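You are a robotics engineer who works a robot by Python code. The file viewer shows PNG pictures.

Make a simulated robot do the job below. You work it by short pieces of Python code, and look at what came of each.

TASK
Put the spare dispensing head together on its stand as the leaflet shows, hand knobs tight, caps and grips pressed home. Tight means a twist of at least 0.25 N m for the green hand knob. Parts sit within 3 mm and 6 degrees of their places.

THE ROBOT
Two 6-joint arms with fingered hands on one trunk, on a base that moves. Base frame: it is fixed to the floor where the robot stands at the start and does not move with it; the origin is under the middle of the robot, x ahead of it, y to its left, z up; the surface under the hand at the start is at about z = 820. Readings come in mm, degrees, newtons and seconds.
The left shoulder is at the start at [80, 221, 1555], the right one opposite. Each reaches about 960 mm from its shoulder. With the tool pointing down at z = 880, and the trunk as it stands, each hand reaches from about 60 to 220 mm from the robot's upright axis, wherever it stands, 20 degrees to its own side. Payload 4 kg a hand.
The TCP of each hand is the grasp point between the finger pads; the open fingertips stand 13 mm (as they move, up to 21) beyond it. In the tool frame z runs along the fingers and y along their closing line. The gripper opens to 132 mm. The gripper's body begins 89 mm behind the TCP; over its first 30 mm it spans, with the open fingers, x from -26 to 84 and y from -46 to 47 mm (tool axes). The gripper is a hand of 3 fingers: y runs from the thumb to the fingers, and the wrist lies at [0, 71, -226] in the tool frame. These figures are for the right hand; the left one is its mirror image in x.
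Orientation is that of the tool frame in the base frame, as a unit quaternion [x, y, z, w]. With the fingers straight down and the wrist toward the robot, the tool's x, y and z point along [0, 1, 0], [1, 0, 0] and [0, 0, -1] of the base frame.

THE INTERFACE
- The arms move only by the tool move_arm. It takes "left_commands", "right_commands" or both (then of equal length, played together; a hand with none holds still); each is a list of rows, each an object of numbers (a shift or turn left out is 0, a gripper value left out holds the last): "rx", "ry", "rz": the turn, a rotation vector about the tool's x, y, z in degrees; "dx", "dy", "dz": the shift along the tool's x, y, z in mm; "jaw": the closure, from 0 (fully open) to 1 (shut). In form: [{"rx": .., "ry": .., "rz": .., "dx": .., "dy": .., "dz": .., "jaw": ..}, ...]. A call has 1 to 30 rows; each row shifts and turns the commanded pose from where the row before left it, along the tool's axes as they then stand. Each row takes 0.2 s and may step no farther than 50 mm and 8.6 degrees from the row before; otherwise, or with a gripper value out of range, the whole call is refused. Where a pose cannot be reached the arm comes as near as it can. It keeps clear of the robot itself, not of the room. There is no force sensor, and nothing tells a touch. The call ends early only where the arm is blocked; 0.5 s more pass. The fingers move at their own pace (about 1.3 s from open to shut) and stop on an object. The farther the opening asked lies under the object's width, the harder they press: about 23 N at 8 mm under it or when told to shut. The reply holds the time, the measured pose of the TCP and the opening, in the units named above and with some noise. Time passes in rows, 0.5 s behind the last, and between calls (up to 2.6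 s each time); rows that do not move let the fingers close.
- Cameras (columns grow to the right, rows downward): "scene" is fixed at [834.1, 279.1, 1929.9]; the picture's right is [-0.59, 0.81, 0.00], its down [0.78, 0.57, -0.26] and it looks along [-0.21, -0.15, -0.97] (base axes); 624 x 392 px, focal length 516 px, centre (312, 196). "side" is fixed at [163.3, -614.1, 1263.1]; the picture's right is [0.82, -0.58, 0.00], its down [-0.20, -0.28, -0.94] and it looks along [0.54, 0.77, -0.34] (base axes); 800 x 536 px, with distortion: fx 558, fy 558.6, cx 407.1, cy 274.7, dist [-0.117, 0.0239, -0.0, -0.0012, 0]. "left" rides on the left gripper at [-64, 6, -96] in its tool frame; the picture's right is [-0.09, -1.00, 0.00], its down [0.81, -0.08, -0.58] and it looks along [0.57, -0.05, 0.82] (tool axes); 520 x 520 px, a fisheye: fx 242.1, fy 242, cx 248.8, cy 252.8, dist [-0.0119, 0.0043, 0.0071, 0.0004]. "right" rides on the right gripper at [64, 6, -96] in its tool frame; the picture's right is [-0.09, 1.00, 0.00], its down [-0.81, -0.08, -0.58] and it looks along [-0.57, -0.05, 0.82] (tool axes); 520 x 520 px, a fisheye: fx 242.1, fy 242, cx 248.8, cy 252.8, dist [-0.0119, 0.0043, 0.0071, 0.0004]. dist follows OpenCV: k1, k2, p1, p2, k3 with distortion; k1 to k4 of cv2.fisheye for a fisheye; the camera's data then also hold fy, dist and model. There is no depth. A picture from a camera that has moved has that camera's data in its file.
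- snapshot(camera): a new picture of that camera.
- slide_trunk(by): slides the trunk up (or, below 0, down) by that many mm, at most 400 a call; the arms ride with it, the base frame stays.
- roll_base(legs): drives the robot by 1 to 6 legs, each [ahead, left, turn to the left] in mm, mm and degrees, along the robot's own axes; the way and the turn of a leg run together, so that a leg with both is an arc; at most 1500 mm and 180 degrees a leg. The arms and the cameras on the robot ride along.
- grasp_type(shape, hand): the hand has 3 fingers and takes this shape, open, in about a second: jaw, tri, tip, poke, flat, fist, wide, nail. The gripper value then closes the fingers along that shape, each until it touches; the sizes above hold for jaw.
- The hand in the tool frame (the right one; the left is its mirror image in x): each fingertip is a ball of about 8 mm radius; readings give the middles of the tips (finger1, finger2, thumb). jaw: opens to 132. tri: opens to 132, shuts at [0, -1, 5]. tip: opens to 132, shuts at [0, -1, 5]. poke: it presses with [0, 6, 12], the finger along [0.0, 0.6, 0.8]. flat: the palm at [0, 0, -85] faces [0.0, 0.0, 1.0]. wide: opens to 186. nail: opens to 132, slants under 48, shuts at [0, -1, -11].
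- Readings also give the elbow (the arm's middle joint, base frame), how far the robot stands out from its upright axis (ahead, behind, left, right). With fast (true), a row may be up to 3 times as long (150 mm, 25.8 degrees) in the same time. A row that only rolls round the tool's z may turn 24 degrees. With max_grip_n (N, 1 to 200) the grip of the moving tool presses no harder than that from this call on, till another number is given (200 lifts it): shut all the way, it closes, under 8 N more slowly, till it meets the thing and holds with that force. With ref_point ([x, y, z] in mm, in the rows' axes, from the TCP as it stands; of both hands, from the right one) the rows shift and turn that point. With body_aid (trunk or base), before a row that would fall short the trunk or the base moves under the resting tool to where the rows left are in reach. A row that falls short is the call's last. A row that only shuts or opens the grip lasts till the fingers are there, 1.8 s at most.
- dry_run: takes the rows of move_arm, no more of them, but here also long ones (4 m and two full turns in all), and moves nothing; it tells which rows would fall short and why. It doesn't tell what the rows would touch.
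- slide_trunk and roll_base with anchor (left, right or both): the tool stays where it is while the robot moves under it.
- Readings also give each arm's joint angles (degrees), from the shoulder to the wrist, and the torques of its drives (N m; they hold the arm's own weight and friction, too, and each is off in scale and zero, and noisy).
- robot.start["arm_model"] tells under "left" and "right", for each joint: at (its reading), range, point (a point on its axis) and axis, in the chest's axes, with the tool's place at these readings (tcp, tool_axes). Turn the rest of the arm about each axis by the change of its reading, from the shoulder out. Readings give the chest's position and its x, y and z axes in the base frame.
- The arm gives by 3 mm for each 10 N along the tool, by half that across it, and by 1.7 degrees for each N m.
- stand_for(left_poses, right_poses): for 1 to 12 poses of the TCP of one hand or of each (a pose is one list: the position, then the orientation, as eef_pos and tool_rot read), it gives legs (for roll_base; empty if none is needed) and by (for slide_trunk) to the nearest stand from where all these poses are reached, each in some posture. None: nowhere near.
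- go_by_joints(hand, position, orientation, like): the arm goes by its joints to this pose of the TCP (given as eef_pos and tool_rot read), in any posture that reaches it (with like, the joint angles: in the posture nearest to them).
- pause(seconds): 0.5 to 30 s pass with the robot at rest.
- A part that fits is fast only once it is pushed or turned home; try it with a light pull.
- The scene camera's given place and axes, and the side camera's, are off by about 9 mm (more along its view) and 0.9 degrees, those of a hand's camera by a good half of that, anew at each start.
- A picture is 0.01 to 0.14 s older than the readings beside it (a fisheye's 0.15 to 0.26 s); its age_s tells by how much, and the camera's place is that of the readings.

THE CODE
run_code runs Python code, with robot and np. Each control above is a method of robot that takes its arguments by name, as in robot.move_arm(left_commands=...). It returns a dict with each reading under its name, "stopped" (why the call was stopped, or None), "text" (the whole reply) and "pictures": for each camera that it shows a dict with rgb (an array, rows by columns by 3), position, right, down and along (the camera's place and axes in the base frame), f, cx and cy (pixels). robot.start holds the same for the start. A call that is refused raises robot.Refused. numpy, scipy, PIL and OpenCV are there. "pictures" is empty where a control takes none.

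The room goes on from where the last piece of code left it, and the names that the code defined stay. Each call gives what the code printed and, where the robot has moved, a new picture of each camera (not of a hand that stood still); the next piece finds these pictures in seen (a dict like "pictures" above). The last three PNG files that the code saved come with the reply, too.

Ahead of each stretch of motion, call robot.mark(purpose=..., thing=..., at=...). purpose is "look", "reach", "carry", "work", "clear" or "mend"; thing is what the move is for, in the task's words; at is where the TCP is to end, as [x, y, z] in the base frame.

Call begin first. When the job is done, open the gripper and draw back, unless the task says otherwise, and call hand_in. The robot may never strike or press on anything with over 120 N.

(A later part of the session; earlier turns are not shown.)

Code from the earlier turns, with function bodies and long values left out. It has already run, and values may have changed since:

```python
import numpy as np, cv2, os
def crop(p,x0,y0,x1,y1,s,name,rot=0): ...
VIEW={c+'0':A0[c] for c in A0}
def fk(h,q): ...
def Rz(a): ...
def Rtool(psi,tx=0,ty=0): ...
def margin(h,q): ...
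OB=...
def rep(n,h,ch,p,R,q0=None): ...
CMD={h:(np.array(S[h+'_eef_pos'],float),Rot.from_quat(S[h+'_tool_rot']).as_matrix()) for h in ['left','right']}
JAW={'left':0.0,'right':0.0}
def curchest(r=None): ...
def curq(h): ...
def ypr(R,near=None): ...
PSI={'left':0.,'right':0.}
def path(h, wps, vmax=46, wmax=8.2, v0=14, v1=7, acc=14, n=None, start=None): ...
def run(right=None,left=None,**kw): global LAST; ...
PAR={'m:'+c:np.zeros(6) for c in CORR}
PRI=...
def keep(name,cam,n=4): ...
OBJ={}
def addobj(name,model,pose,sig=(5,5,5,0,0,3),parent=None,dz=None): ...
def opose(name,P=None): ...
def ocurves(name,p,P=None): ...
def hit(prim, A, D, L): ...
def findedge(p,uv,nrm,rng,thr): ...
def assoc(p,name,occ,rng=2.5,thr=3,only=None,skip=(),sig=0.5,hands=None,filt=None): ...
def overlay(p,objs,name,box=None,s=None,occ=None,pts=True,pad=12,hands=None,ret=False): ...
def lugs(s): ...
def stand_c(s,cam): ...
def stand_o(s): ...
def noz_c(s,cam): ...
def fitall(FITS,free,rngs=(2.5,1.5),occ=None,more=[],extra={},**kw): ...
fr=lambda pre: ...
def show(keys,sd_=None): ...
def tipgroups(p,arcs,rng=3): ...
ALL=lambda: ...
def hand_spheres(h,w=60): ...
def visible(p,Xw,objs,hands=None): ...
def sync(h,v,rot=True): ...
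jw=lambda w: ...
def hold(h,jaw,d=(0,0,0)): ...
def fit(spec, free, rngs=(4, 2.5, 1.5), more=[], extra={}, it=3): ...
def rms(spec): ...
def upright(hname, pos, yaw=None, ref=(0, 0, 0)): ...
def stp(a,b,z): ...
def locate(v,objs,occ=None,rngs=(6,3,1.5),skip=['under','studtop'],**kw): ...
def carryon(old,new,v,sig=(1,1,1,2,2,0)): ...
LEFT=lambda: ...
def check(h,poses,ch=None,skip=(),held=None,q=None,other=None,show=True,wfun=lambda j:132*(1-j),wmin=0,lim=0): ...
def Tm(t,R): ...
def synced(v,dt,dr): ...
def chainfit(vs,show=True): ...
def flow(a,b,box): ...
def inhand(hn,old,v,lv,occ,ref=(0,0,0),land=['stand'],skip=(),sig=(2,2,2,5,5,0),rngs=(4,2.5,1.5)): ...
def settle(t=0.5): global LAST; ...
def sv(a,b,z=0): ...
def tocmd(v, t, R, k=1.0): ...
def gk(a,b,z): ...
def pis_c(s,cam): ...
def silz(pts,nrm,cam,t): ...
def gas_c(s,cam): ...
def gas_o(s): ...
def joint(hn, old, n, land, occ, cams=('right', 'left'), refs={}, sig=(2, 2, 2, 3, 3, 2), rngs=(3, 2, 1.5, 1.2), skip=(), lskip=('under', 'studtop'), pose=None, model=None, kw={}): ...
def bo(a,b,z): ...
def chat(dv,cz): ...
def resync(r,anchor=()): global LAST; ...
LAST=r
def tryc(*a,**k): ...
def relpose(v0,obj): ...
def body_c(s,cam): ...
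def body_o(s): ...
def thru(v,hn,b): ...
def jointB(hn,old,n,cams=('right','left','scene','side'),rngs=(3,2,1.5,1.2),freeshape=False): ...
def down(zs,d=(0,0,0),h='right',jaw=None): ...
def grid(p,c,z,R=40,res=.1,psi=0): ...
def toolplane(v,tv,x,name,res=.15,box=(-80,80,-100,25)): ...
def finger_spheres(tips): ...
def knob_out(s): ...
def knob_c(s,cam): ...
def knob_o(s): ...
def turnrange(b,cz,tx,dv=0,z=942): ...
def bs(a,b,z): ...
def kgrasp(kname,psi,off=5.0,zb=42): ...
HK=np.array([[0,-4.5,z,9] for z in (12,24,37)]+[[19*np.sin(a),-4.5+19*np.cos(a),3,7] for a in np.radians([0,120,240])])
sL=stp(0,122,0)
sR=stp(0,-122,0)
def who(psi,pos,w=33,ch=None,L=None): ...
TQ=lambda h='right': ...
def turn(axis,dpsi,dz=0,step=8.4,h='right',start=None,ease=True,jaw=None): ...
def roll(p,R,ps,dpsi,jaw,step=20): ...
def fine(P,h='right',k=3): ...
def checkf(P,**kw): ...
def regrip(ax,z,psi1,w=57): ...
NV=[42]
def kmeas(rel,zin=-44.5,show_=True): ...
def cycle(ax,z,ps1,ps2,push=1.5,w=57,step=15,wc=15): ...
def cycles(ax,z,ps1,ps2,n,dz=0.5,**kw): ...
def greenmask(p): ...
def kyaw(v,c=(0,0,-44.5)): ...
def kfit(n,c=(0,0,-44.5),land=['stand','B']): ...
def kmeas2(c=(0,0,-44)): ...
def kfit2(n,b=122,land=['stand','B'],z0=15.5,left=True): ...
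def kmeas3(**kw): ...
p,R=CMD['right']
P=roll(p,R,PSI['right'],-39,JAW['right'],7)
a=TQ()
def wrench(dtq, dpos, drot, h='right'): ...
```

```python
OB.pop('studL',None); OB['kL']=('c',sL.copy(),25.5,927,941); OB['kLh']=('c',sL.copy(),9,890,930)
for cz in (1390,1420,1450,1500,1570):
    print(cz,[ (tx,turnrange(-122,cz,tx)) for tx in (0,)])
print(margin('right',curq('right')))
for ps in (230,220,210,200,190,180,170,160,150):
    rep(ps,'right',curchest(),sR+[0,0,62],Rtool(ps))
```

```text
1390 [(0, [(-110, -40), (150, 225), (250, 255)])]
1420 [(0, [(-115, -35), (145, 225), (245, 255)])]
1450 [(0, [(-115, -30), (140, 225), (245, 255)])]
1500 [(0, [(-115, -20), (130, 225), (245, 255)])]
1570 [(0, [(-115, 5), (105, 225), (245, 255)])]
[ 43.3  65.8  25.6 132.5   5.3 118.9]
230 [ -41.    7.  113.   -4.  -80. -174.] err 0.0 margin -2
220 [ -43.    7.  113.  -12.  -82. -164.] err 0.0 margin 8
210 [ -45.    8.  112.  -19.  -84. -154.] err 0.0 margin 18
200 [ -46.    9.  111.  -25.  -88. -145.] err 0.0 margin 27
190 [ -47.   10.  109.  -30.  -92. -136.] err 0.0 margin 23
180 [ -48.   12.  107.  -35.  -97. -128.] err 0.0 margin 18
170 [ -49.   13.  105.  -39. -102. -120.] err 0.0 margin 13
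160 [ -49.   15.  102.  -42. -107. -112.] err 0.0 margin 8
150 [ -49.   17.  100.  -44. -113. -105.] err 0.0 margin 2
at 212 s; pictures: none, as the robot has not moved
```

```python
for w in (57,80,100,115,132):
    H=hand_spheres('right',w); T=H[(H[:,1]<0)&(np.abs(H[:,0])<1)&(H[:,2]>-100)]; print(w,T.round(1).tolist())
# the right hand as the left camera and the side camera see it
keep('side55','side',8)
crop(VIEW['side55'],165,140,285,270,8,'/tmp/a.png'); crop(VIEW['left55'],290,200,470,400,5,'/tmp/c.png');
```

```text
57 [[0.0, -36.5, 5.0, 8.2], [0.0, -37.9, 0.4, 8.4], [0.0, -39.3, -4.2, 8.6], [0.0, -40.8, -8.9, 8.8], [0.0, -42.2, -13.5, 9.0], [0.0, -44.6, -20.0, 9.2], [0.0, -47.0, -26.5, 9.5], [0.0, -49.4, -33.0, 9.7], [0.0, -51.8, -39.5, 10.0], [0.0, -54.3, -46.0, 10.2], [0.0, -49.2, -54.2, 10.5], [0.0, -44.2, -62.4, 10.5], [0.0, -39.1, -70.6, 10.5], [0.0, -34.1, -78.8, 10.5], [0.0, -29.0, -87.0, 10.5]]
80 [[0.0, -48.0, 5.0, 8.2], [0.0, -49.1, 0.4, 8.4], [0.0, -50.3, -4.2, 8.6], [0.0, -51.4, -8.9, 8.8], [0.0, -52.5, -13.5, 9.0], [0.0, -53.9, -20.0, 9.2], [0.0, -55.3, -26.5, 9.5], [0.0, -56.7, -33.0, 9.7], [0.0, -58.1, -39.5, 10.0], [0.0, -59.5, -46.0, 10.2], [0.0, -53.4, -54.2, 10.5], [0.0, -47.3, -62.4, 10.5], [0.0, -41.2, -70.6, 10.5], [0.0, -35.1, -78.8, 10.5], [0.0, -29.0, -87.0, 10.5]]
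100 [[0.0, -58.0, 5.0, 8.2], [0.0, -58.7, 0.4, 8.4], [0.0, -59.3, -4.2, 8.6], [0.0, -60.0, -8.9, 8.8], [0.0, -60.6, -13.5, 9.0], [0.0, -60.8, -20.0, 9.2], [0.0, -61.0, -26.5, 9.5], [0.0, -61.2, -33.0, 9.7], [0.0, -61.4, -39.5, 10.0], [0.0, -61.5, -46.0, 10.2], [0.0, -55.0, -54.2, 10.5], [0.0, -48.5, -62.4, 10.5], [0.0, -42.0, -70.6, 10.5], [0.0, -35.5, -78.8, 10.5], [0.0, -29.0, -87.0, 10.5]]
115 [[0.0, -65.5, 5.0, 8.2], [0.0, -65.7, 0.4, 8.4], [0.0, -66.0, -4.2, 8.6], [0.0, -66.2, -8.9, 8.8], [0.0, -66.4, -13.5, 9.0], [0.0, -65.6, -20.0, 9.2], [0.0, -64.8, -26.5, 9.5], [0.0, -63.9, -33.0, 9.7], [0.0, -63.1, -39.5, 10.0], [0.0, -62.2, -46.0, 10.2], [0.0, -55.6, -54.2, 10.5], [0.0, -48.9, -62.4, 10.5], [0.0, -42.3, -70.6, 10.5], [0.0, -35.6, -78.8, 10.5], [0.0, -29.0, -87.0, 10.5]]
132 [[0.0, -74.0, 5.0, 8.2], [0.0, -73.8, 0.4, 8.4], [0.0, -73.5, -4.2, 8.6], [0.0, -73.2, -8.9, 8.8], [0.0, -73.0, -13.5, 9.0], [0.0, -71.0, -20.0, 9.2], [0.0, -69.0, -26.5, 9.5], [0.0, -67.0, -33.0, 9.7], [0.0, -65.0, -39.5, 10.0], [0.0, -63.0, -46.0, 10.2], [0.0, -56.2, -54.2, 10.5], [0.0, -49.4, -62.4, 10.5], [0.0, -42.6, -70.6, 10.5], [0.0, -35.8, -78.8, 10.5], [0.0, -29.0, -87.0, 10.5]]
at 212 s; pictures: a.png, c.png
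```

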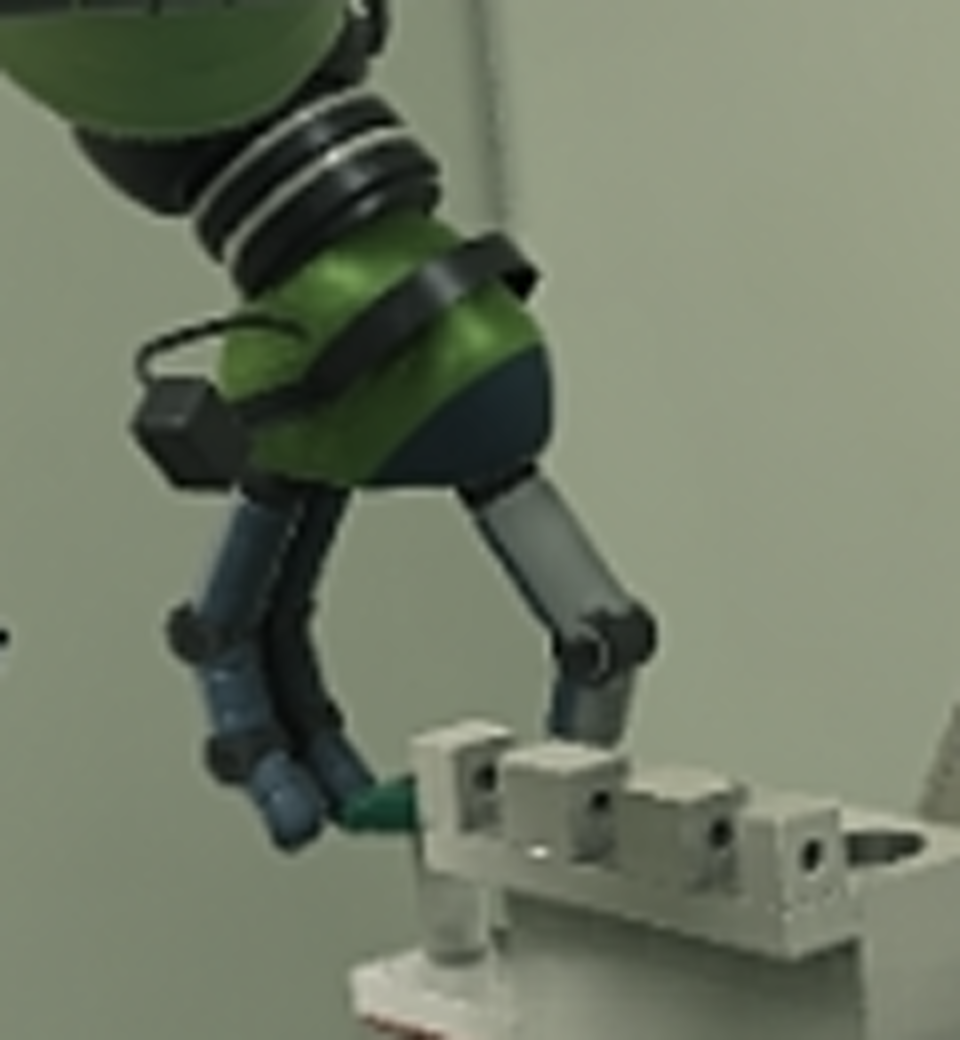

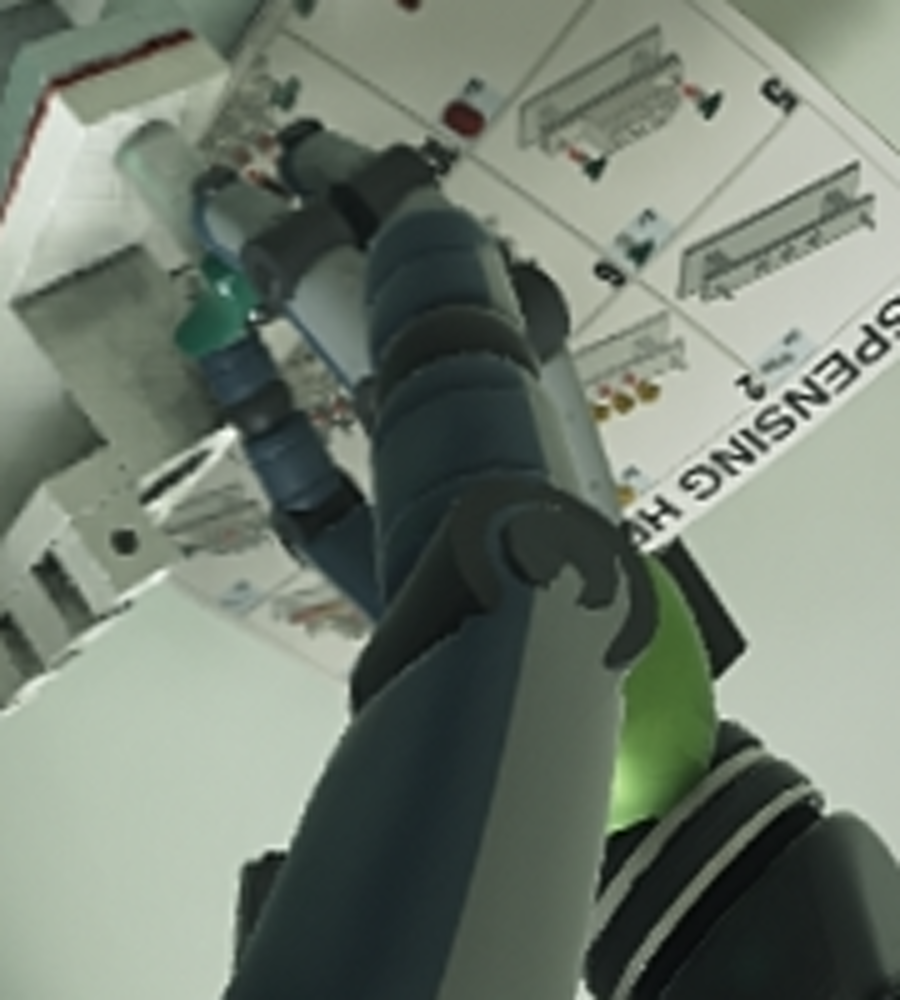

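```python
g=kgrasp('k1',136); print(g,opose('k1')[0])
p0=CMD['right'][0]
W=[(p0+[0,1,28],tuple(ypr(CMD['right'][1],PSI['right'])+[3,0,0]),None),(p0+[6,-14,66],145,None),((545,430,1022),175,None),((630,240,1022),190,None),((800,-20,1000),166,jw(60)),(g+[-22,28,72],140,jw(60)),(g+[0,0,30],136,jw(60))]
P=path('right',W,v0=10)
check('right',P,other=LEFT(),wmin=57)
for p in P[:6]: print(p[0].round(0),round(p[3]))
robot.mark(purpose='reach',thing='green hand knob',at=[float(x) for x in g])
run(right=P); settle()
keep('right56','right')
sp=[('right56','k1',dict(occ=['k1']))]
k1old=opose('k1')[0].copy(); print(PAR['o:k1'],OBJ['k1'],PRI['o:k1'])
overlay(VIEW['right56'],['k1'],'/tmp/b.png',box=(160,120,330,300),pts=False)
```

```text
[ 969.46 -225.85  871.9 ] [ 973.05 -229.32  824.9 ]
right 27 rows; ik err 0.0 margin (-0.9, 'row', 2, 'J', 4) dq 11 qend [  25.   38.   59.  -24.  -65. -142.] [('kL', (2.9, 0)), ('body', (10.3, 0)), ('k1', (12.4, 26)), ('kLh', (22.7, 0)), ('lugs', (33.3, 0))]
Traceback (most recent call last):
  File "code108", line 5, in <module>
    check('right',P,other=LEFT(),wmin=57)
    ~~~~~^^^^^^^^^^^^^^^^^^^^^^^^^^^^^^^^
  File "code31", line 16, in check
    assert ee<1 and mm[0]>1.5 and bs[0][1][0]>lim and len(poses)<=30, 'path not clear'
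           ^^^^^^^^^^^^^^^^^^^^^^^^^^^^^^^^^^^^^^^^^^^^^^^^^^^^^^^^^
AssertionError: path not clear
at 212 s; pictures: none, as the robot has not moved
```

```python
W=[(p0+[0,1,26],140,None),(p0+[6,-12,64],160,None),((545,430,1022),184,None),((630,240,1022),190,None),((800,-20,1000),166,jw(60)),(g+[-22,28,72],140,jw(60)),(g+[0,0,30],136,jw(60))]
P=path('right',W,v0=14)
check('right',P,other=LEFT(),wmin=57)
robot.mark(purpose='reach',thing='green hand knob',at=[float(x) for x in g])
run(right=P); settle()
keep('right56','right')
k1old=opose('k1')[0].copy(); print(PAR['o:k1'],OBJ['k1'],PRI['o:k1'])
overlay(VIEW['right56'],['k1'],'/tmp/b.png',box=(160,120,330,300),pts=False)
```

```text
right 28 rows; ik err 0.0 margin (4.7, 'row', 2, 'J', 4) dq 11 qend [  25.   38.   59.  -24.  -65. -142.] [('kL', (2.1, 0)), ('body', (8.0, 0)), ('k1', (12.4, 27)), ('kLh', (19.5, 0)), ('lugs', (33.6, 6))]
right pos [ 971.4 -224.   903.8] ypr [136.41   0.11   0.05] | off [1.94 1.85 1.9 ] rot [-0.11 -0.04  0.41] | w 59.0 q [  24.   37.   62.  -23.  -66. -142.] t 218.5 chest 1389.5
[ 973.05 -229.32    0.      0.      0.     15.98] {'model': 'knob', 'parent': 'tray'} (array([ 972.8, -229. ,    0. ,    0. ,    0. ,   15. ]), array([4., 4., 0., 0., 0., 3.]))
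/tmp/b.png right56 box [160, 120, 330, 300] s 6
at 219 s; pictures: scene, right, side, b.png
```

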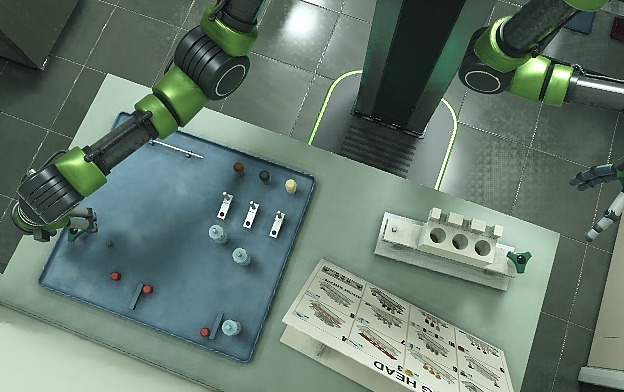

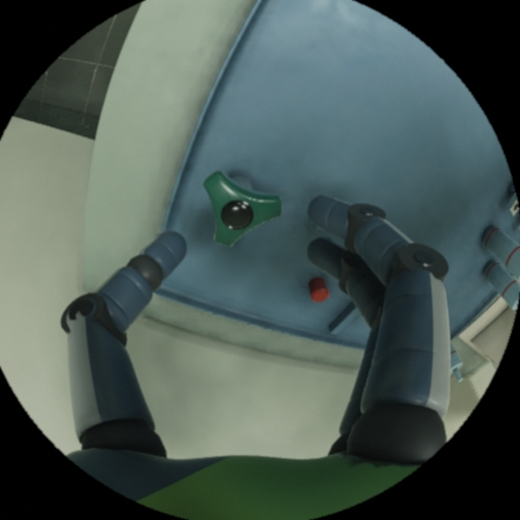

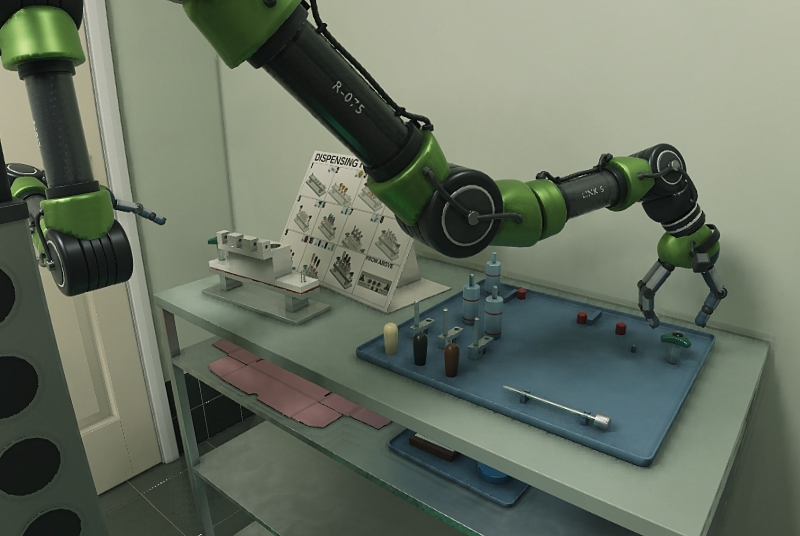

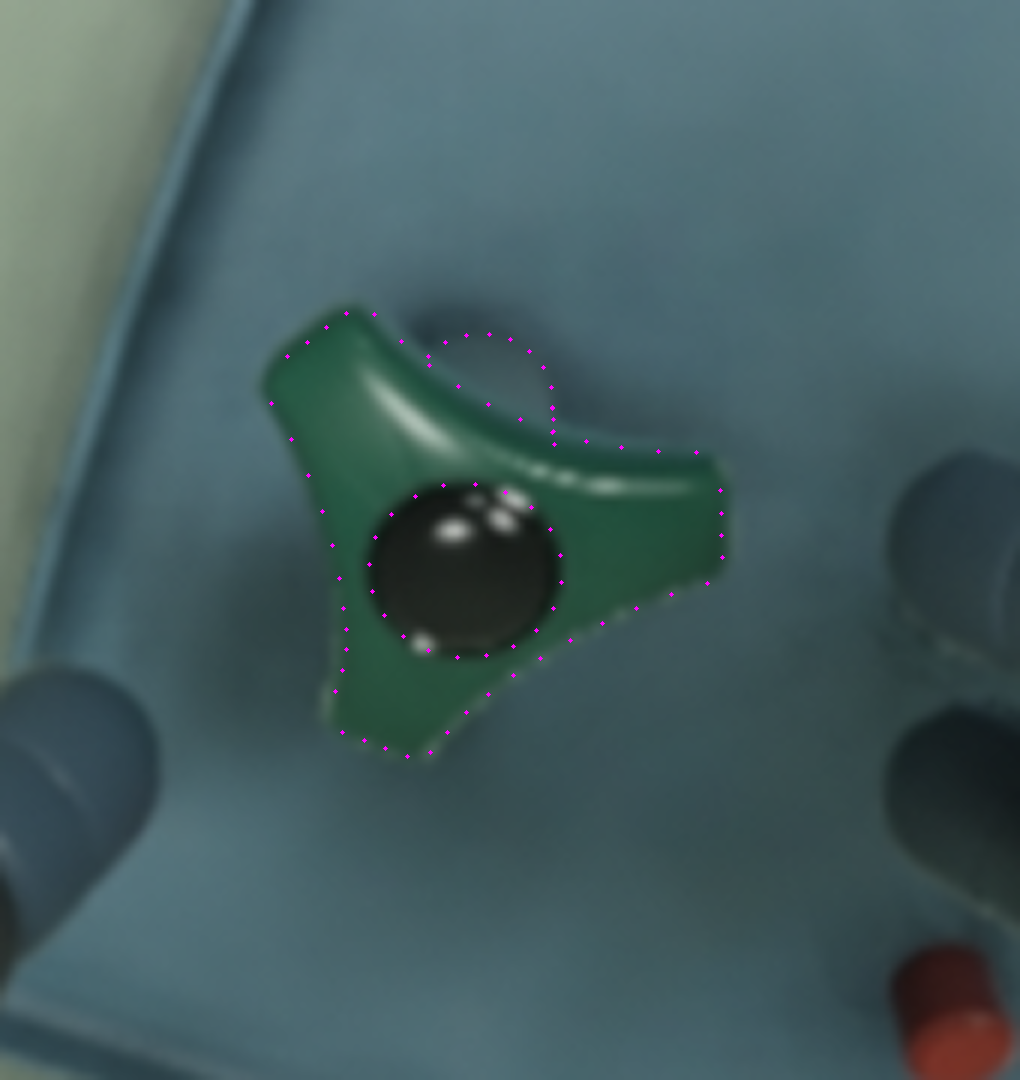

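```python
sp=locate('right56',['k1'],rngs=(3,2,1.5))
pc,o=tocmd('right56',g+[0,0,-0.7],Rtool(136),k=0.8); print(pc,g,o)
P=path('right',[(pc+[0,0,14],136,None),(pc,136,jw(54))],vmax=12,v0=6,v1=4,acc=5)
P+=[(P[-1][0],P[-1][1],jw(15),P[-1][3])]
check('right',P[:-1],skip=('k1',),wmin=54)
robot.mark(purpose='reach',thing='green hand knob',at=[float(x) for x in pc])
run(right=P,max_grip_n=12); print(LAST['right_fingertips'])
keep('right57','right'); addobj('hq','knob',[-4.7,0,-45.7,0,0,-120],(2,2,1,1,1,3),'right57')
G,sd_=fit([('right57','hq',dict(occ=['hq']))],['o:hq'],(4,2.5,1.5)); show(['o:hq'],sd_)
overlay(VIEW['right57'],['hq'],'/tmp/b.png',box=(160,160,330,310))
```

```text
right56 tool [ 970.53 -223.86  904.42] [136.5    0.14   0.05] -cmd [1.08 1.98 2.52] [-0.13 -0.06  0.5 ] adj [-0.61  0.19  0.64 -0.01 -0.01 -0.02] sd [0.24 0.17 0.54]
{('right56', 'k1'): (69, 0.65)}
[ 968.59 -227.44  869.18] [ 969.46 -225.85  871.9 ] [135.5   -0.14  -0.05]
right 4 rows; ik err 0.0 margin (30.8, 'row', 0, 'J', 5) dq 2 qend [  25.   38.   55.  -25.  -60. -139.] [('table', (31.9, 3)), ('c1', (80.7, 3)), ('rest1', (131.4, 3)), ('c2', (138.0, 3)), ('wall', (157.8, 0))]
right pos [ 970.1 -224.6  869.8] ypr [136.41   0.11   0.05] | off [1.51 2.84 0.62] rot [-0.11 -0.04  0.41] | w 33.2 q [  25.   37.   57.  -24.  -61. -140.] t 221.5 chest 1389.5
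[[12.3, 26.4, 5.3], [-11.9, 22.2, 3.9], [0.3, -24.4, 3.2]]
o:hq [  -4.19    0.83  -45.     -0.05   -0.13 -119.44] [0.18 0.39 0.36 0.26 0.36 0.31]
/tmp/b.png right57 box [160, 160, 330, 310] s 6
at 222 s; pictures: scene, right, side, b.png
```

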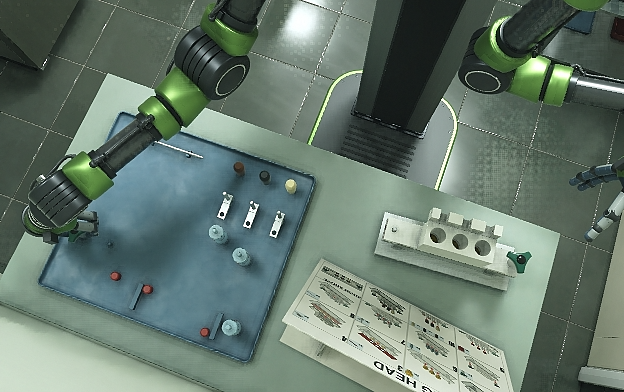

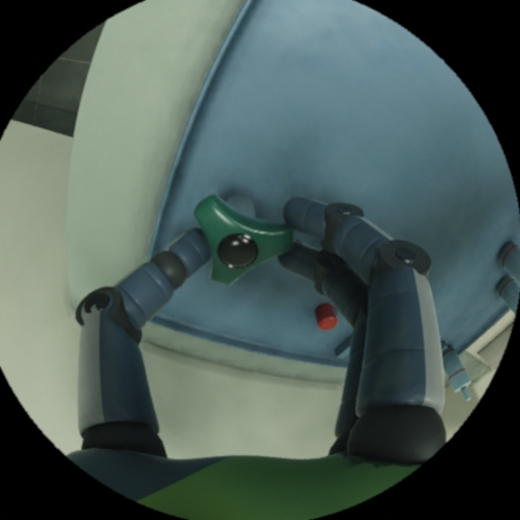

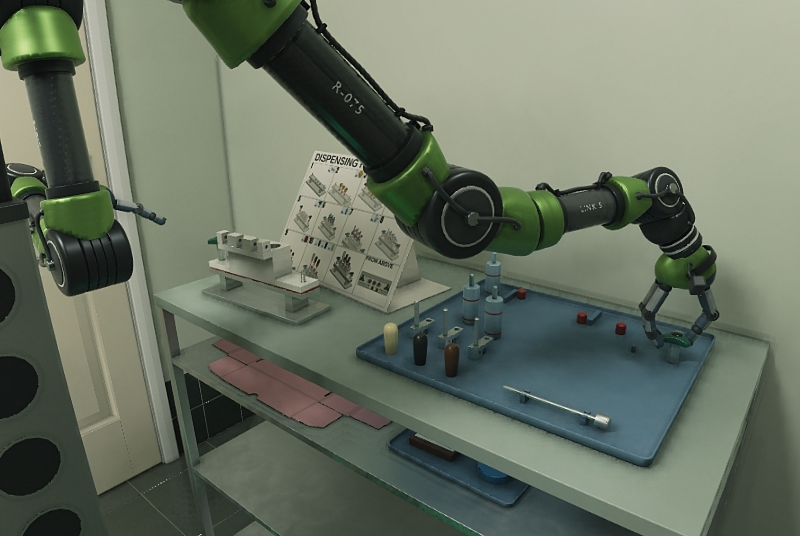

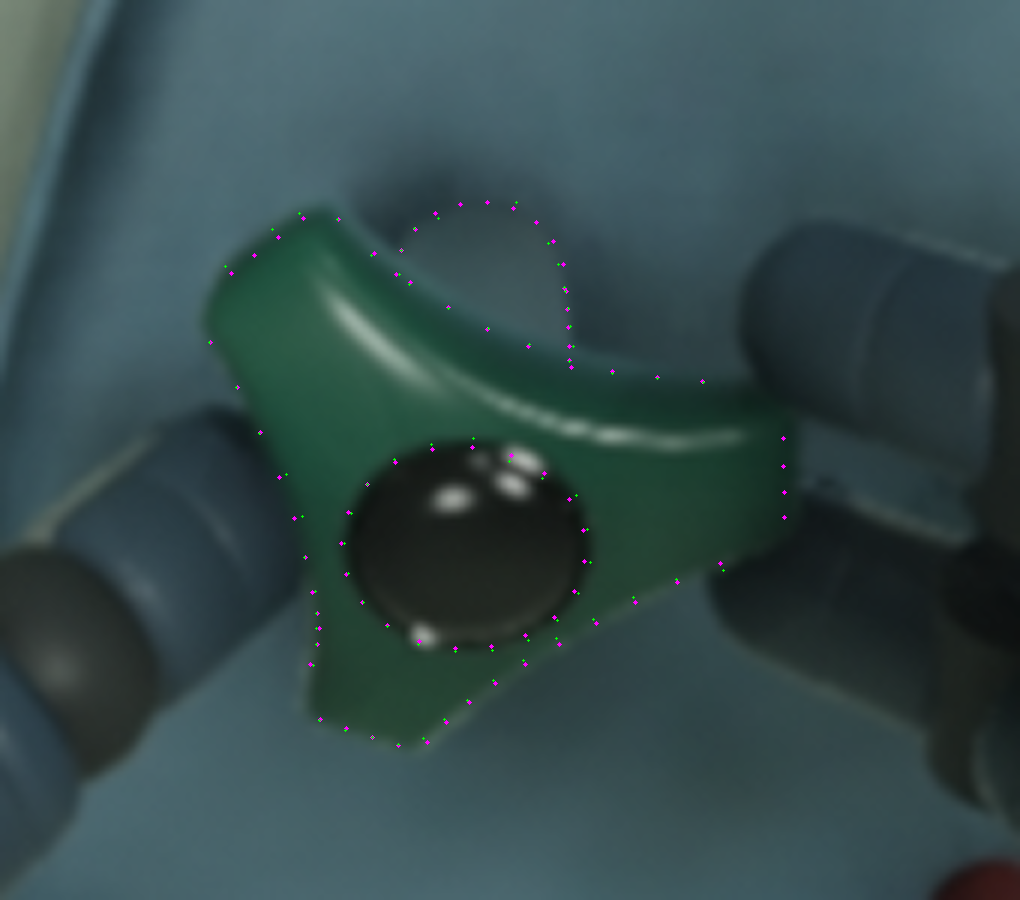

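```python
OB.pop('k1',None)
psiK=222
tgt=sR+Rz(psiK)[:,0]*4.3+Rz(psiK)[:,1]*-0.8+[0,0,30+45.3+7]
p0=CMD['right'][0]
W=[(p0+[0,0,22],PSI['right'],None),(p0+[-36,36,85],141,None),((800,-20,995),172,None),((660,190,1000),206,None),(tgt+[8,-16,32],220,None),(tgt,psiK,None)]
P=path('right',W,v0=10,v1=8)
check('right',P,held=HK,other=LEFT(),skip=('table',),wmin=33)
robot.mark(purpose='carry',thing='green hand knob',at=[float(x) for x in tgt])
run(right=P); settle()
print(LAST['right_fingertips'])
for cam in ('right','left','scene','side'): keep(cam+'58',cam)
sp=joint('hq58','hq','58',['stand','B'],['stand','B'],cams=('right','left','side'),refs={'top':(0,0,45)},sig=(1.5,1.5,1,2,2,3))
overlay(VIEW['right58'],['hq58','stand','B'],'/tmp/c.png',box=(180,160,310,300))
overlay(VIEW['side58'],['hq58','stand','B'],'/tmp/b.png',box=(265,215,345,305),hands=[VIEW['right58']])
overlay(VIEW['left58'],['hq58','stand','B'],'/tmp/a.png',box=(250,260,350,370),hands=[VIEW['left58'],VIEW['right58']])
```

```text
right 19 rows; ik err 0.0 margin (2.7, 'row', 11, 'J', 5) dq 12 qend [ -43.    8.  115.  -11.  -85. -166.] [('studR', (7.1, 18)), ('flange', (20.7, 18)), ('body', (27.9, 18)), ('p1s', (34.9, 8)), ('stand', (37.1, 18))]
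right pos [583.3 308.2 957.5] ypr [222.35   0.     0.  ] | off [0.81 1.   0.38] rot [0.   0.   0.35] | w 32.1 q [ -44.    8.  116.  -11.  -85. -166.] t 226.7 chest 1390.8
[[12.2, 24.5, 4.8], [-12.2, 21.4, 5.0], [0.3, -24.4, 3.2]]
o:hq58 [  -5.09    1.07  -44.31   -1.34   -0.96 -119.2 ] [0.2  0.25 0.21 0.29 0.27 0.27]
{('right58', 'stand'): (32, 0.49), ('right58', 'B'): (225, 0.38), ('right58', 'hq58'): (62, 0.48), ('left58', 'stand'): (67, 0.38), ('left58', 'B'): (227, 0.41), ('left58', 'hq58'): (7, 0.52), ('side58', 'hq58'): (47, 0.55)}
right58 -cmd [0.51 0.4  0.16] [ 0.2  -0.04  0.4 ]
hq58 tilt [-1.55 -0.97] yaw 83.40 {'origin': array([   1.52, -121.58,   38.17]), 'top': array([   0.3 , -122.34,   83.14])}
/tmp/c.png right58 box [180, 160, 310, 300] s 7
/tmp/b.png side58 box [265, 215, 345, 305] s 10
/tmp/a.png left58 box [250, 260, 350, 370] s 10
at 227 s; pictures: scene, right, side, c.png, b.png, a.png
```

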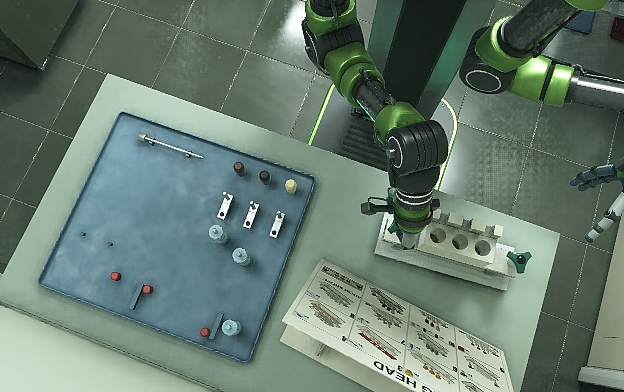

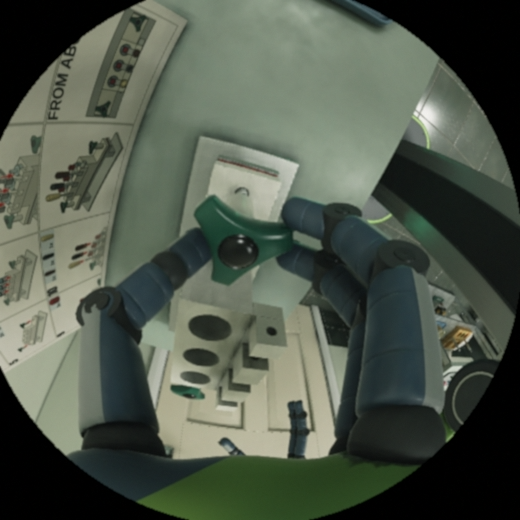

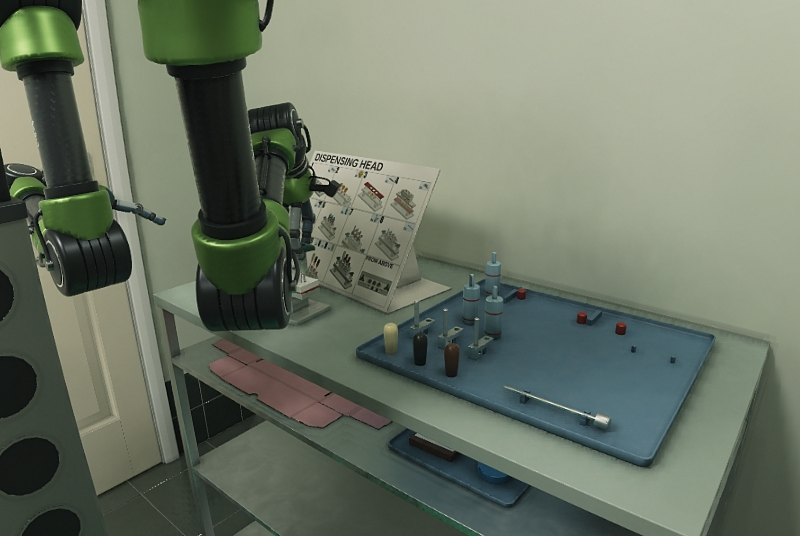

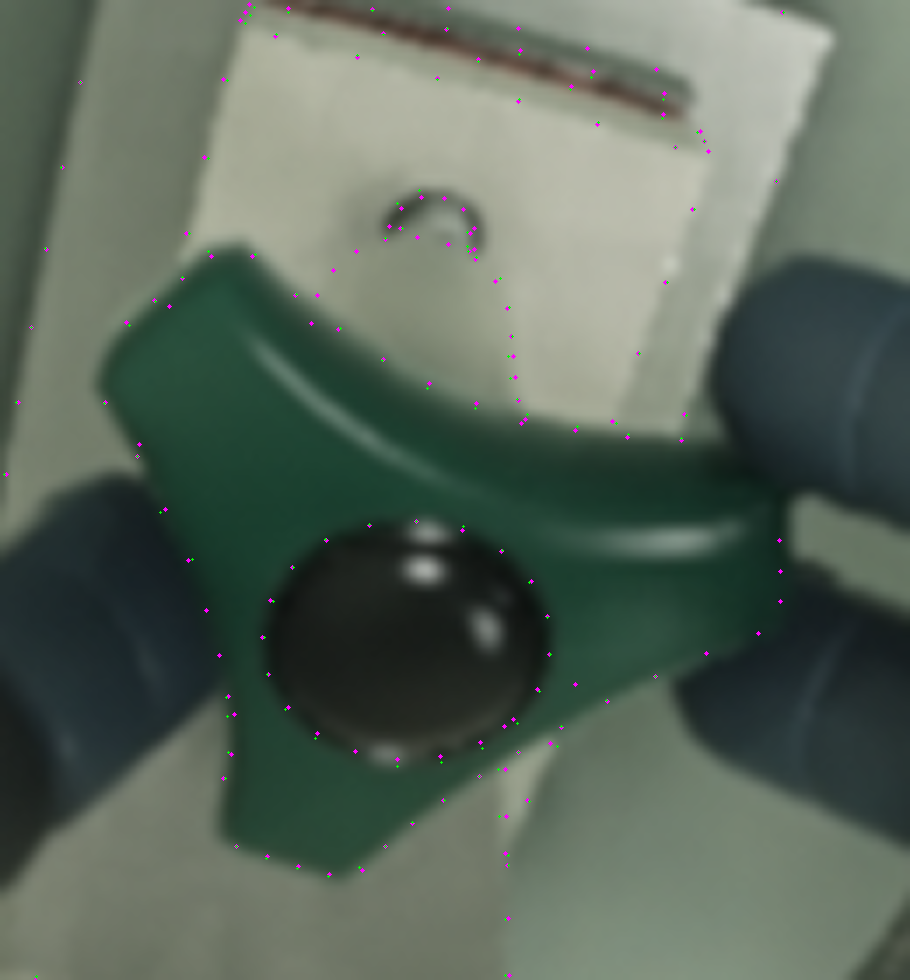

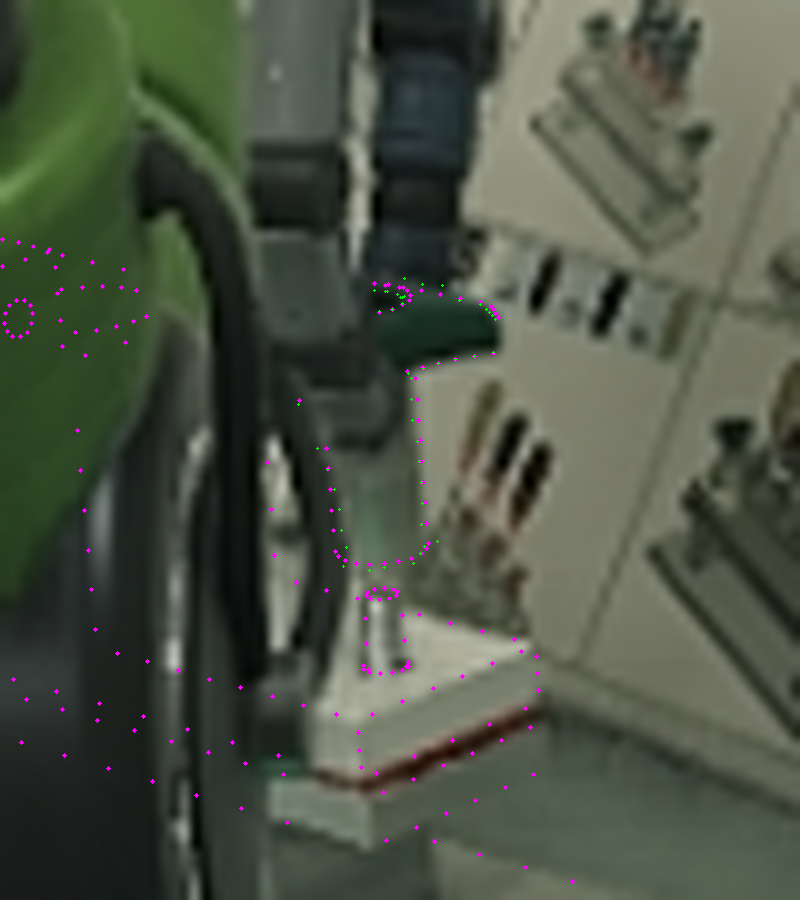

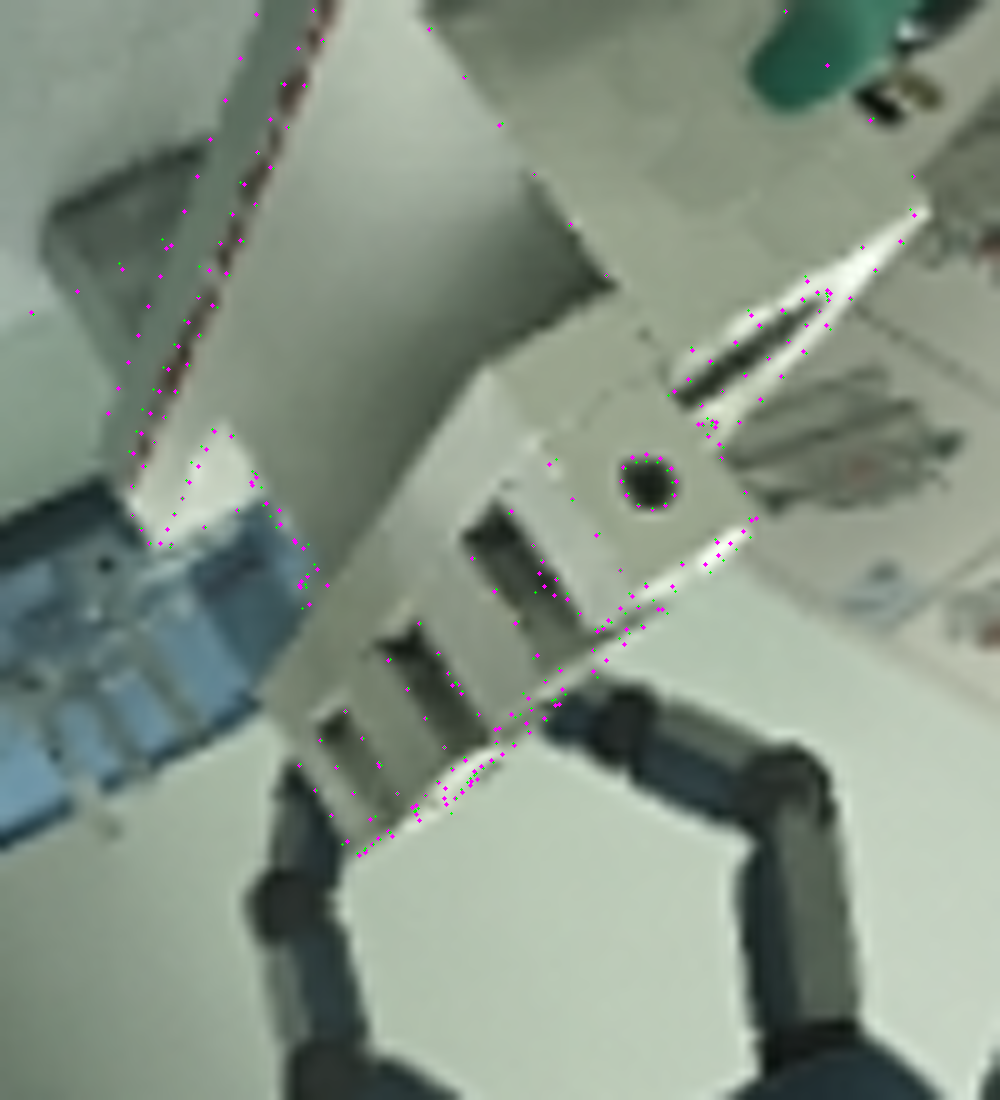

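```python
def ronly(v,nm,pose,sig=(2,2,1,2,2,3)):
    addobj(nm,'knob',pose,sig,v); sp=[(v,nm,dict(occ=[nm]))]; fit(sp,['o:'+nm],(3,2,1.5,1.2)); rms(sp); return PAR['o:'+nm].copy()
a=ronly('right38','_a',PAR['o:hk38'].copy()); b=ronly('right58','_b',PAR['o:hk38'].copy()); print(a,b,b-a,PAR['o:hk38'],PAR['o:hk39'],PAR['o:hk40'])
print(flow(VIEW['right38']['rgb'],VIEW['right58']['rgb'],(215,232,265,272)))
sp=locate('right58',['stand','B'],['stand','B','hq58'],rngs=(2,1.5,1.2))
PAR['o:hq58']=(PAR['o:hk38']+PAR['o:hk39']+PAR['o:hk40'])/3+(b-a); print(PAR['o:hq58'])
t,R=opose('hq58'); ts,Rs=opose('stand'); print(Rs.T@(t-ts),np.degrees((Rs.T@R)[:2,2]))
overlay(VIEW['right58'],['hq58','stand','B'],'/tmp/c.png',box=(210,170,280,240),s=14,pts=False)
```

```text
{('right38', '_a'): (70, 0.45)}
{('right58', '_b'): (62, 0.46)}
[  -4.91    1.21  -45.46   -1.45    0.29 -120.53] [  -5.17    1.41  -43.98   -1.54   -0.89 -119.28] [-0.26  0.19  1.48 -0.09 -1.19  1.24] [  -4.86    1.06  -45.84   -1.48    0.49 -120.49] [  -5.      1.55  -45.63   -1.88    0.73 -120.42] [  -4.6     1.51  -45.59   -1.47    0.88 -120.37]
[-0.15  0.13]
right58 tool [583.1  307.55 957.39] [222.43   0.14  -0.1 ] -cmd [0.61 0.35 0.27] [ 0.17 -0.04  0.43] adj [-0.09 -0.79  0.24  0.11  0.04  0.01] sd [0.12 0.1  0.12]
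{('right58', 'stand'): (31, 0.49), ('right58', 'B'): (223, 0.36)}
[  -5.08    1.57  -44.21   -1.7    -0.49 -119.18]
[   1.77 -122.15   38.37] [-1.84 -0.43]
/tmp/c.png right58 box [210, 170, 280, 240] s 14
at 227 s; pictures: c.png
```

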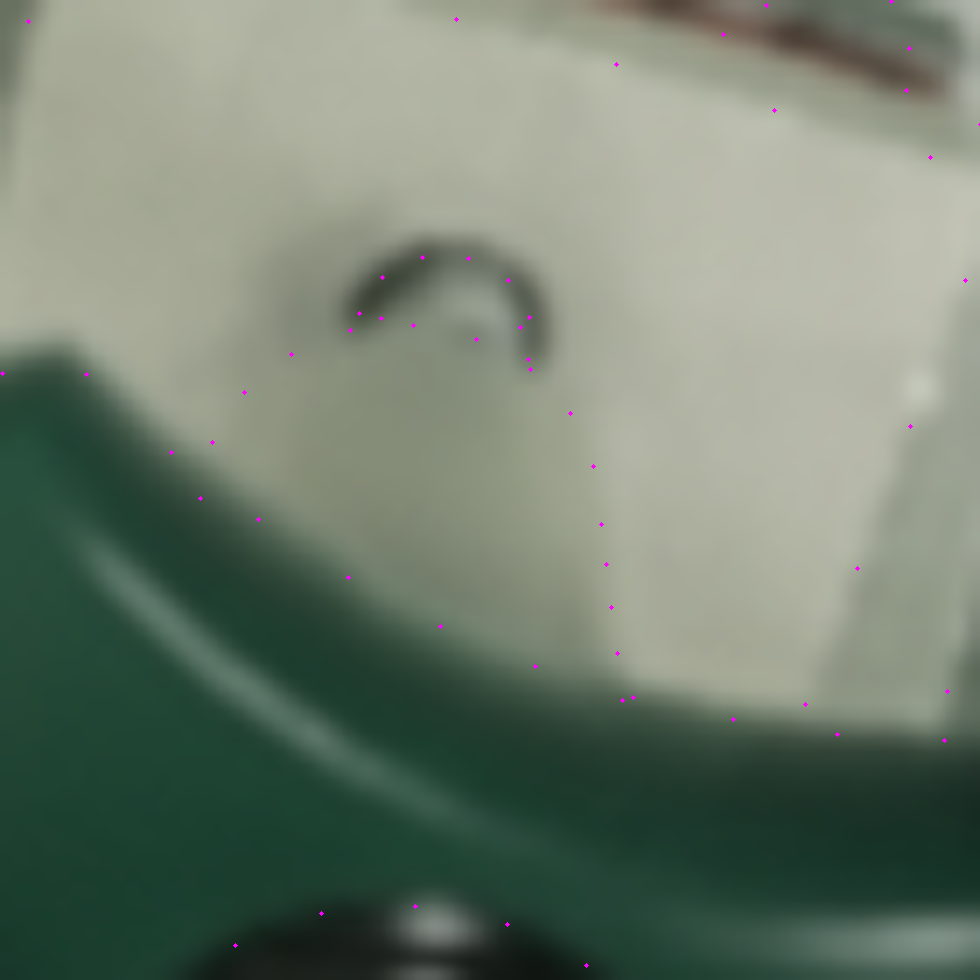

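```python
PAR['o:hq58']=(PAR['o:hq58']*2+np.array([-5.09,1.07,-44.31,-1.34,-0.96,-119.2]))/3
t,R=upright('hq58',stp(0,-122,32.5)); pc,o=tocmd('right58',t,R); print(pc,o,CMD['right'][0])
P=path('right',[(pc,tuple(o),None)],vmax=3.5,v0=2.5,v1=1.5,acc=2)
P+=[(pc+[0,0,-z],P[-1][1],P[-1][2],P[-1][3]) for z in (0.5,2,4,6,8.3)]
check('right',P,other=LEFT(),wmin=33)
robot.mark(purpose='carry',thing='green hand knob',at=[float(x) for x in P[-1][0]])
a=TQ(); run(right=P); print(a,TQ(),TQ()-a,LAST['right_fingertips'])
keep('right59','right'); keep('side59','side')
sp=joint('hq59','hq58','59',['stand','B'],['stand','B'],cams=('right',),refs={'top':(0,0,45)},sig=(1.5,1.5,1.5,2,2,3))
crop(VIEW['side59'],265,215,345,305,10,'/tmp/b.png');
```

```text
[581.99 307.51 951.43] [222.    -1.83  -0.1 ] [582.49 307.2  957.12]
right 8 rows; ik err 0.0 margin (5.6, 'row', 3, 'J', 5) dq 1 qend [ -43.    8.  113.  -10.  -84. -166.] [('studR', (28.7, 7)), ('body', (34.2, 7)), ('flange', (38.8, 7)), ('lugs', (44.5, 2)), ('stand', (55.1, 7))]
right pos [582.9 307.9 943.4] ypr [222.35  -1.58  -0.18] | off [0.91 0.39 0.27] rot [ 0.23 -0.13  0.35] | w 28.4 q [ -43.    8.  114.  -10.  -84. -166.] t 229.4 chest 1390.8
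[ 1.37 10.95  0.33  8.4  -0.19  0.61  0.23] [ 1.61 10.54 -0.78  9.02  0.    0.55  0.12] [ 0.24 -0.41 -1.11  0.62  0.19 -0.06 -0.11] [[12.4, 21.0, 5.8], [-12.1, 20.1, 3.9], [0.8, -19.9, 2.7]]
o:hq59 [  -4.8     1.52  -43.87   -3.14   -1.12 -120.05] [0.25 0.29 0.29 0.32 0.28 0.31]
{('right59', 'stand'): (27, 0.48), ('right59', 'B'): (211, 0.36), ('right59', 'hq59'): (57, 0.44)}
right59 -cmd [0.39 0.86 0.67] [ 0.17 -0.05  0.45]
hq59 tilt [-1.63 -0.24] yaw 82.59 {'origin': array([  -0.23, -121.67,   24.99]), 'top': array([  -1.51, -121.86,   69.97])}
at 229 s; pictures: scene, right, side, b.png
```

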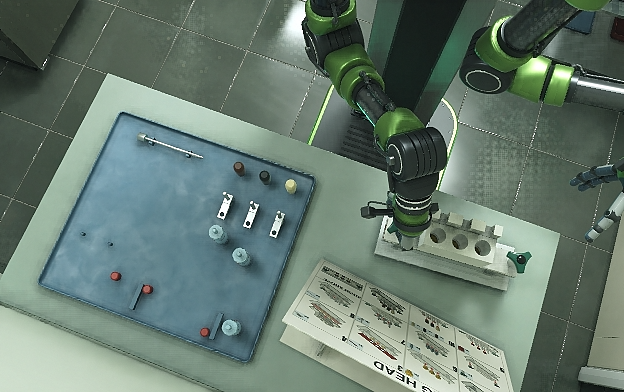

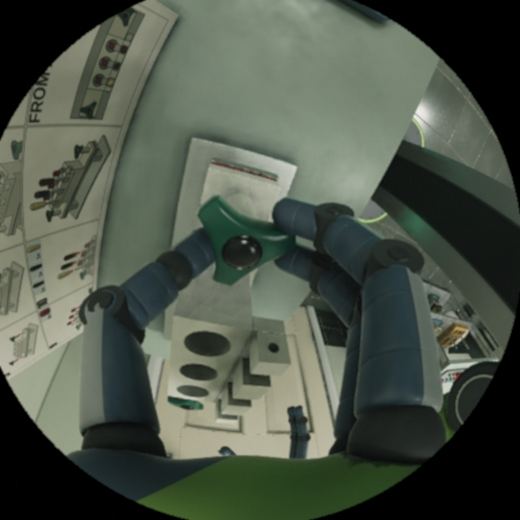

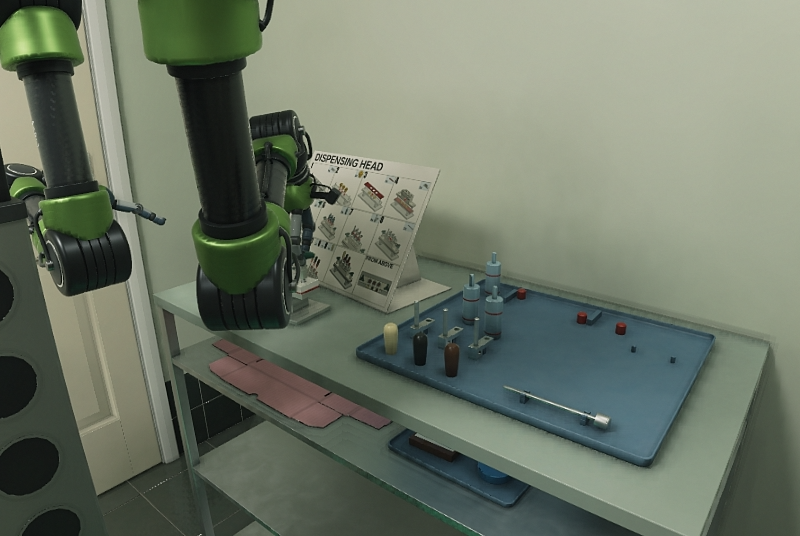

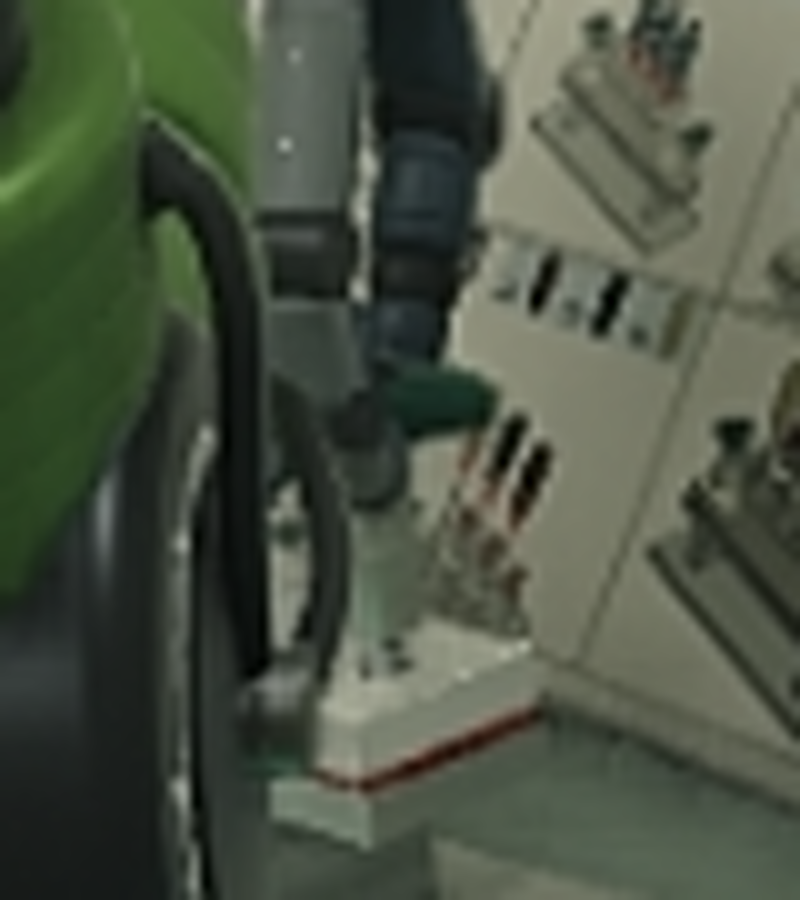

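```python
t,R=upright('hq59',stp(0,-122,17.7)); pc,o=tocmd('right59',t,R); print(pc,o,CMD['right'][0])
P=path('right',[(pc+[0,0,5],tuple(o),None),(pc,tuple(o),None)],vmax=2.2,v0=2,v1=1.3,acc=2)
check('right',P,other=LEFT(),wmin=30)
robot.mark(purpose='carry',thing='green hand knob',at=[float(x) for x in P[-1][0]])
a=TQ(); run(right=P); print(a,TQ(),TQ()-a,LAST['right_fingertips'])
keep('right60','right'); keep('left60','left')
sp=joint('hq60','hq59','60',['stand','B'],['stand','B'],cams=('right',),refs={'top':(0,0,45)},sig=(1.5,1.5,1.5,2,2,3))
nm=kfit2('60',b=-122,z0=19.3,left=False); NV[0]=60
```

```text
[583.43 307.88 935.93] [222.    -3.43  -0.49] [581.99 307.51 943.13]
right 4 rows; ik err 0.0 margin (5.6, 'row', 1, 'J', 5) dq 0 qend [ -42.    9.  111.   -9.  -85. -166.] [('studR', (21.7, 3)), ('flange', (31.0, 3)), ('body', (33.2, 3)), ('lugs', (44.1, 0)), ('stand', (47.4, 3))]
right pos [583.8 309.  938.4] ypr [222.31  -2.97  -0.19] | off [0.37 1.12 2.47] rot [ 0.09 -0.55  0.31] | w 28.0 q [ -43.    9.  112.   -9.  -85. -166.] t 230.5 chest 1391.0
[ 1.61 10.54 -0.78  9.02  0.    0.55  0.12] [ 1.28  9.53 -0.29  7.02  0.35  0.29  0.27] [-0.33 -1.01  0.49 -2.    0.35 -0.26  0.15] [[12.4, 21.0, 5.8], [-12.1, 20.1, 3.9], [0.3, -20.3, 3.4]]
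o:hq60 [  -4.94    0.96  -43.76   -2.59   -1.7  -120.06] [0.21 0.34 0.3  0.29 0.31 0.31]
{('right60', 'stand'): (28, 0.56), ('right60', 'B'): (198, 0.38), ('right60', 'hq60'): (57, 0.51)}
right60 -cmd [0.61 0.47 2.78] [ 0.09 -0.3   0.42]
hq60 tilt [ 0.26 -0.47] yaw 82.52 {'origin': array([   0.16, -121.99,   19.92]), 'top': array([   0.36, -122.35,   64.91])}
60 knob z 19.64 yaw 82.4 | offset to hand 119.9 | hand-cmd [0.51 0.5  2.75] [ 0.1  -0.3   0.39]
at 231 s; pictures: scene, right, side
```

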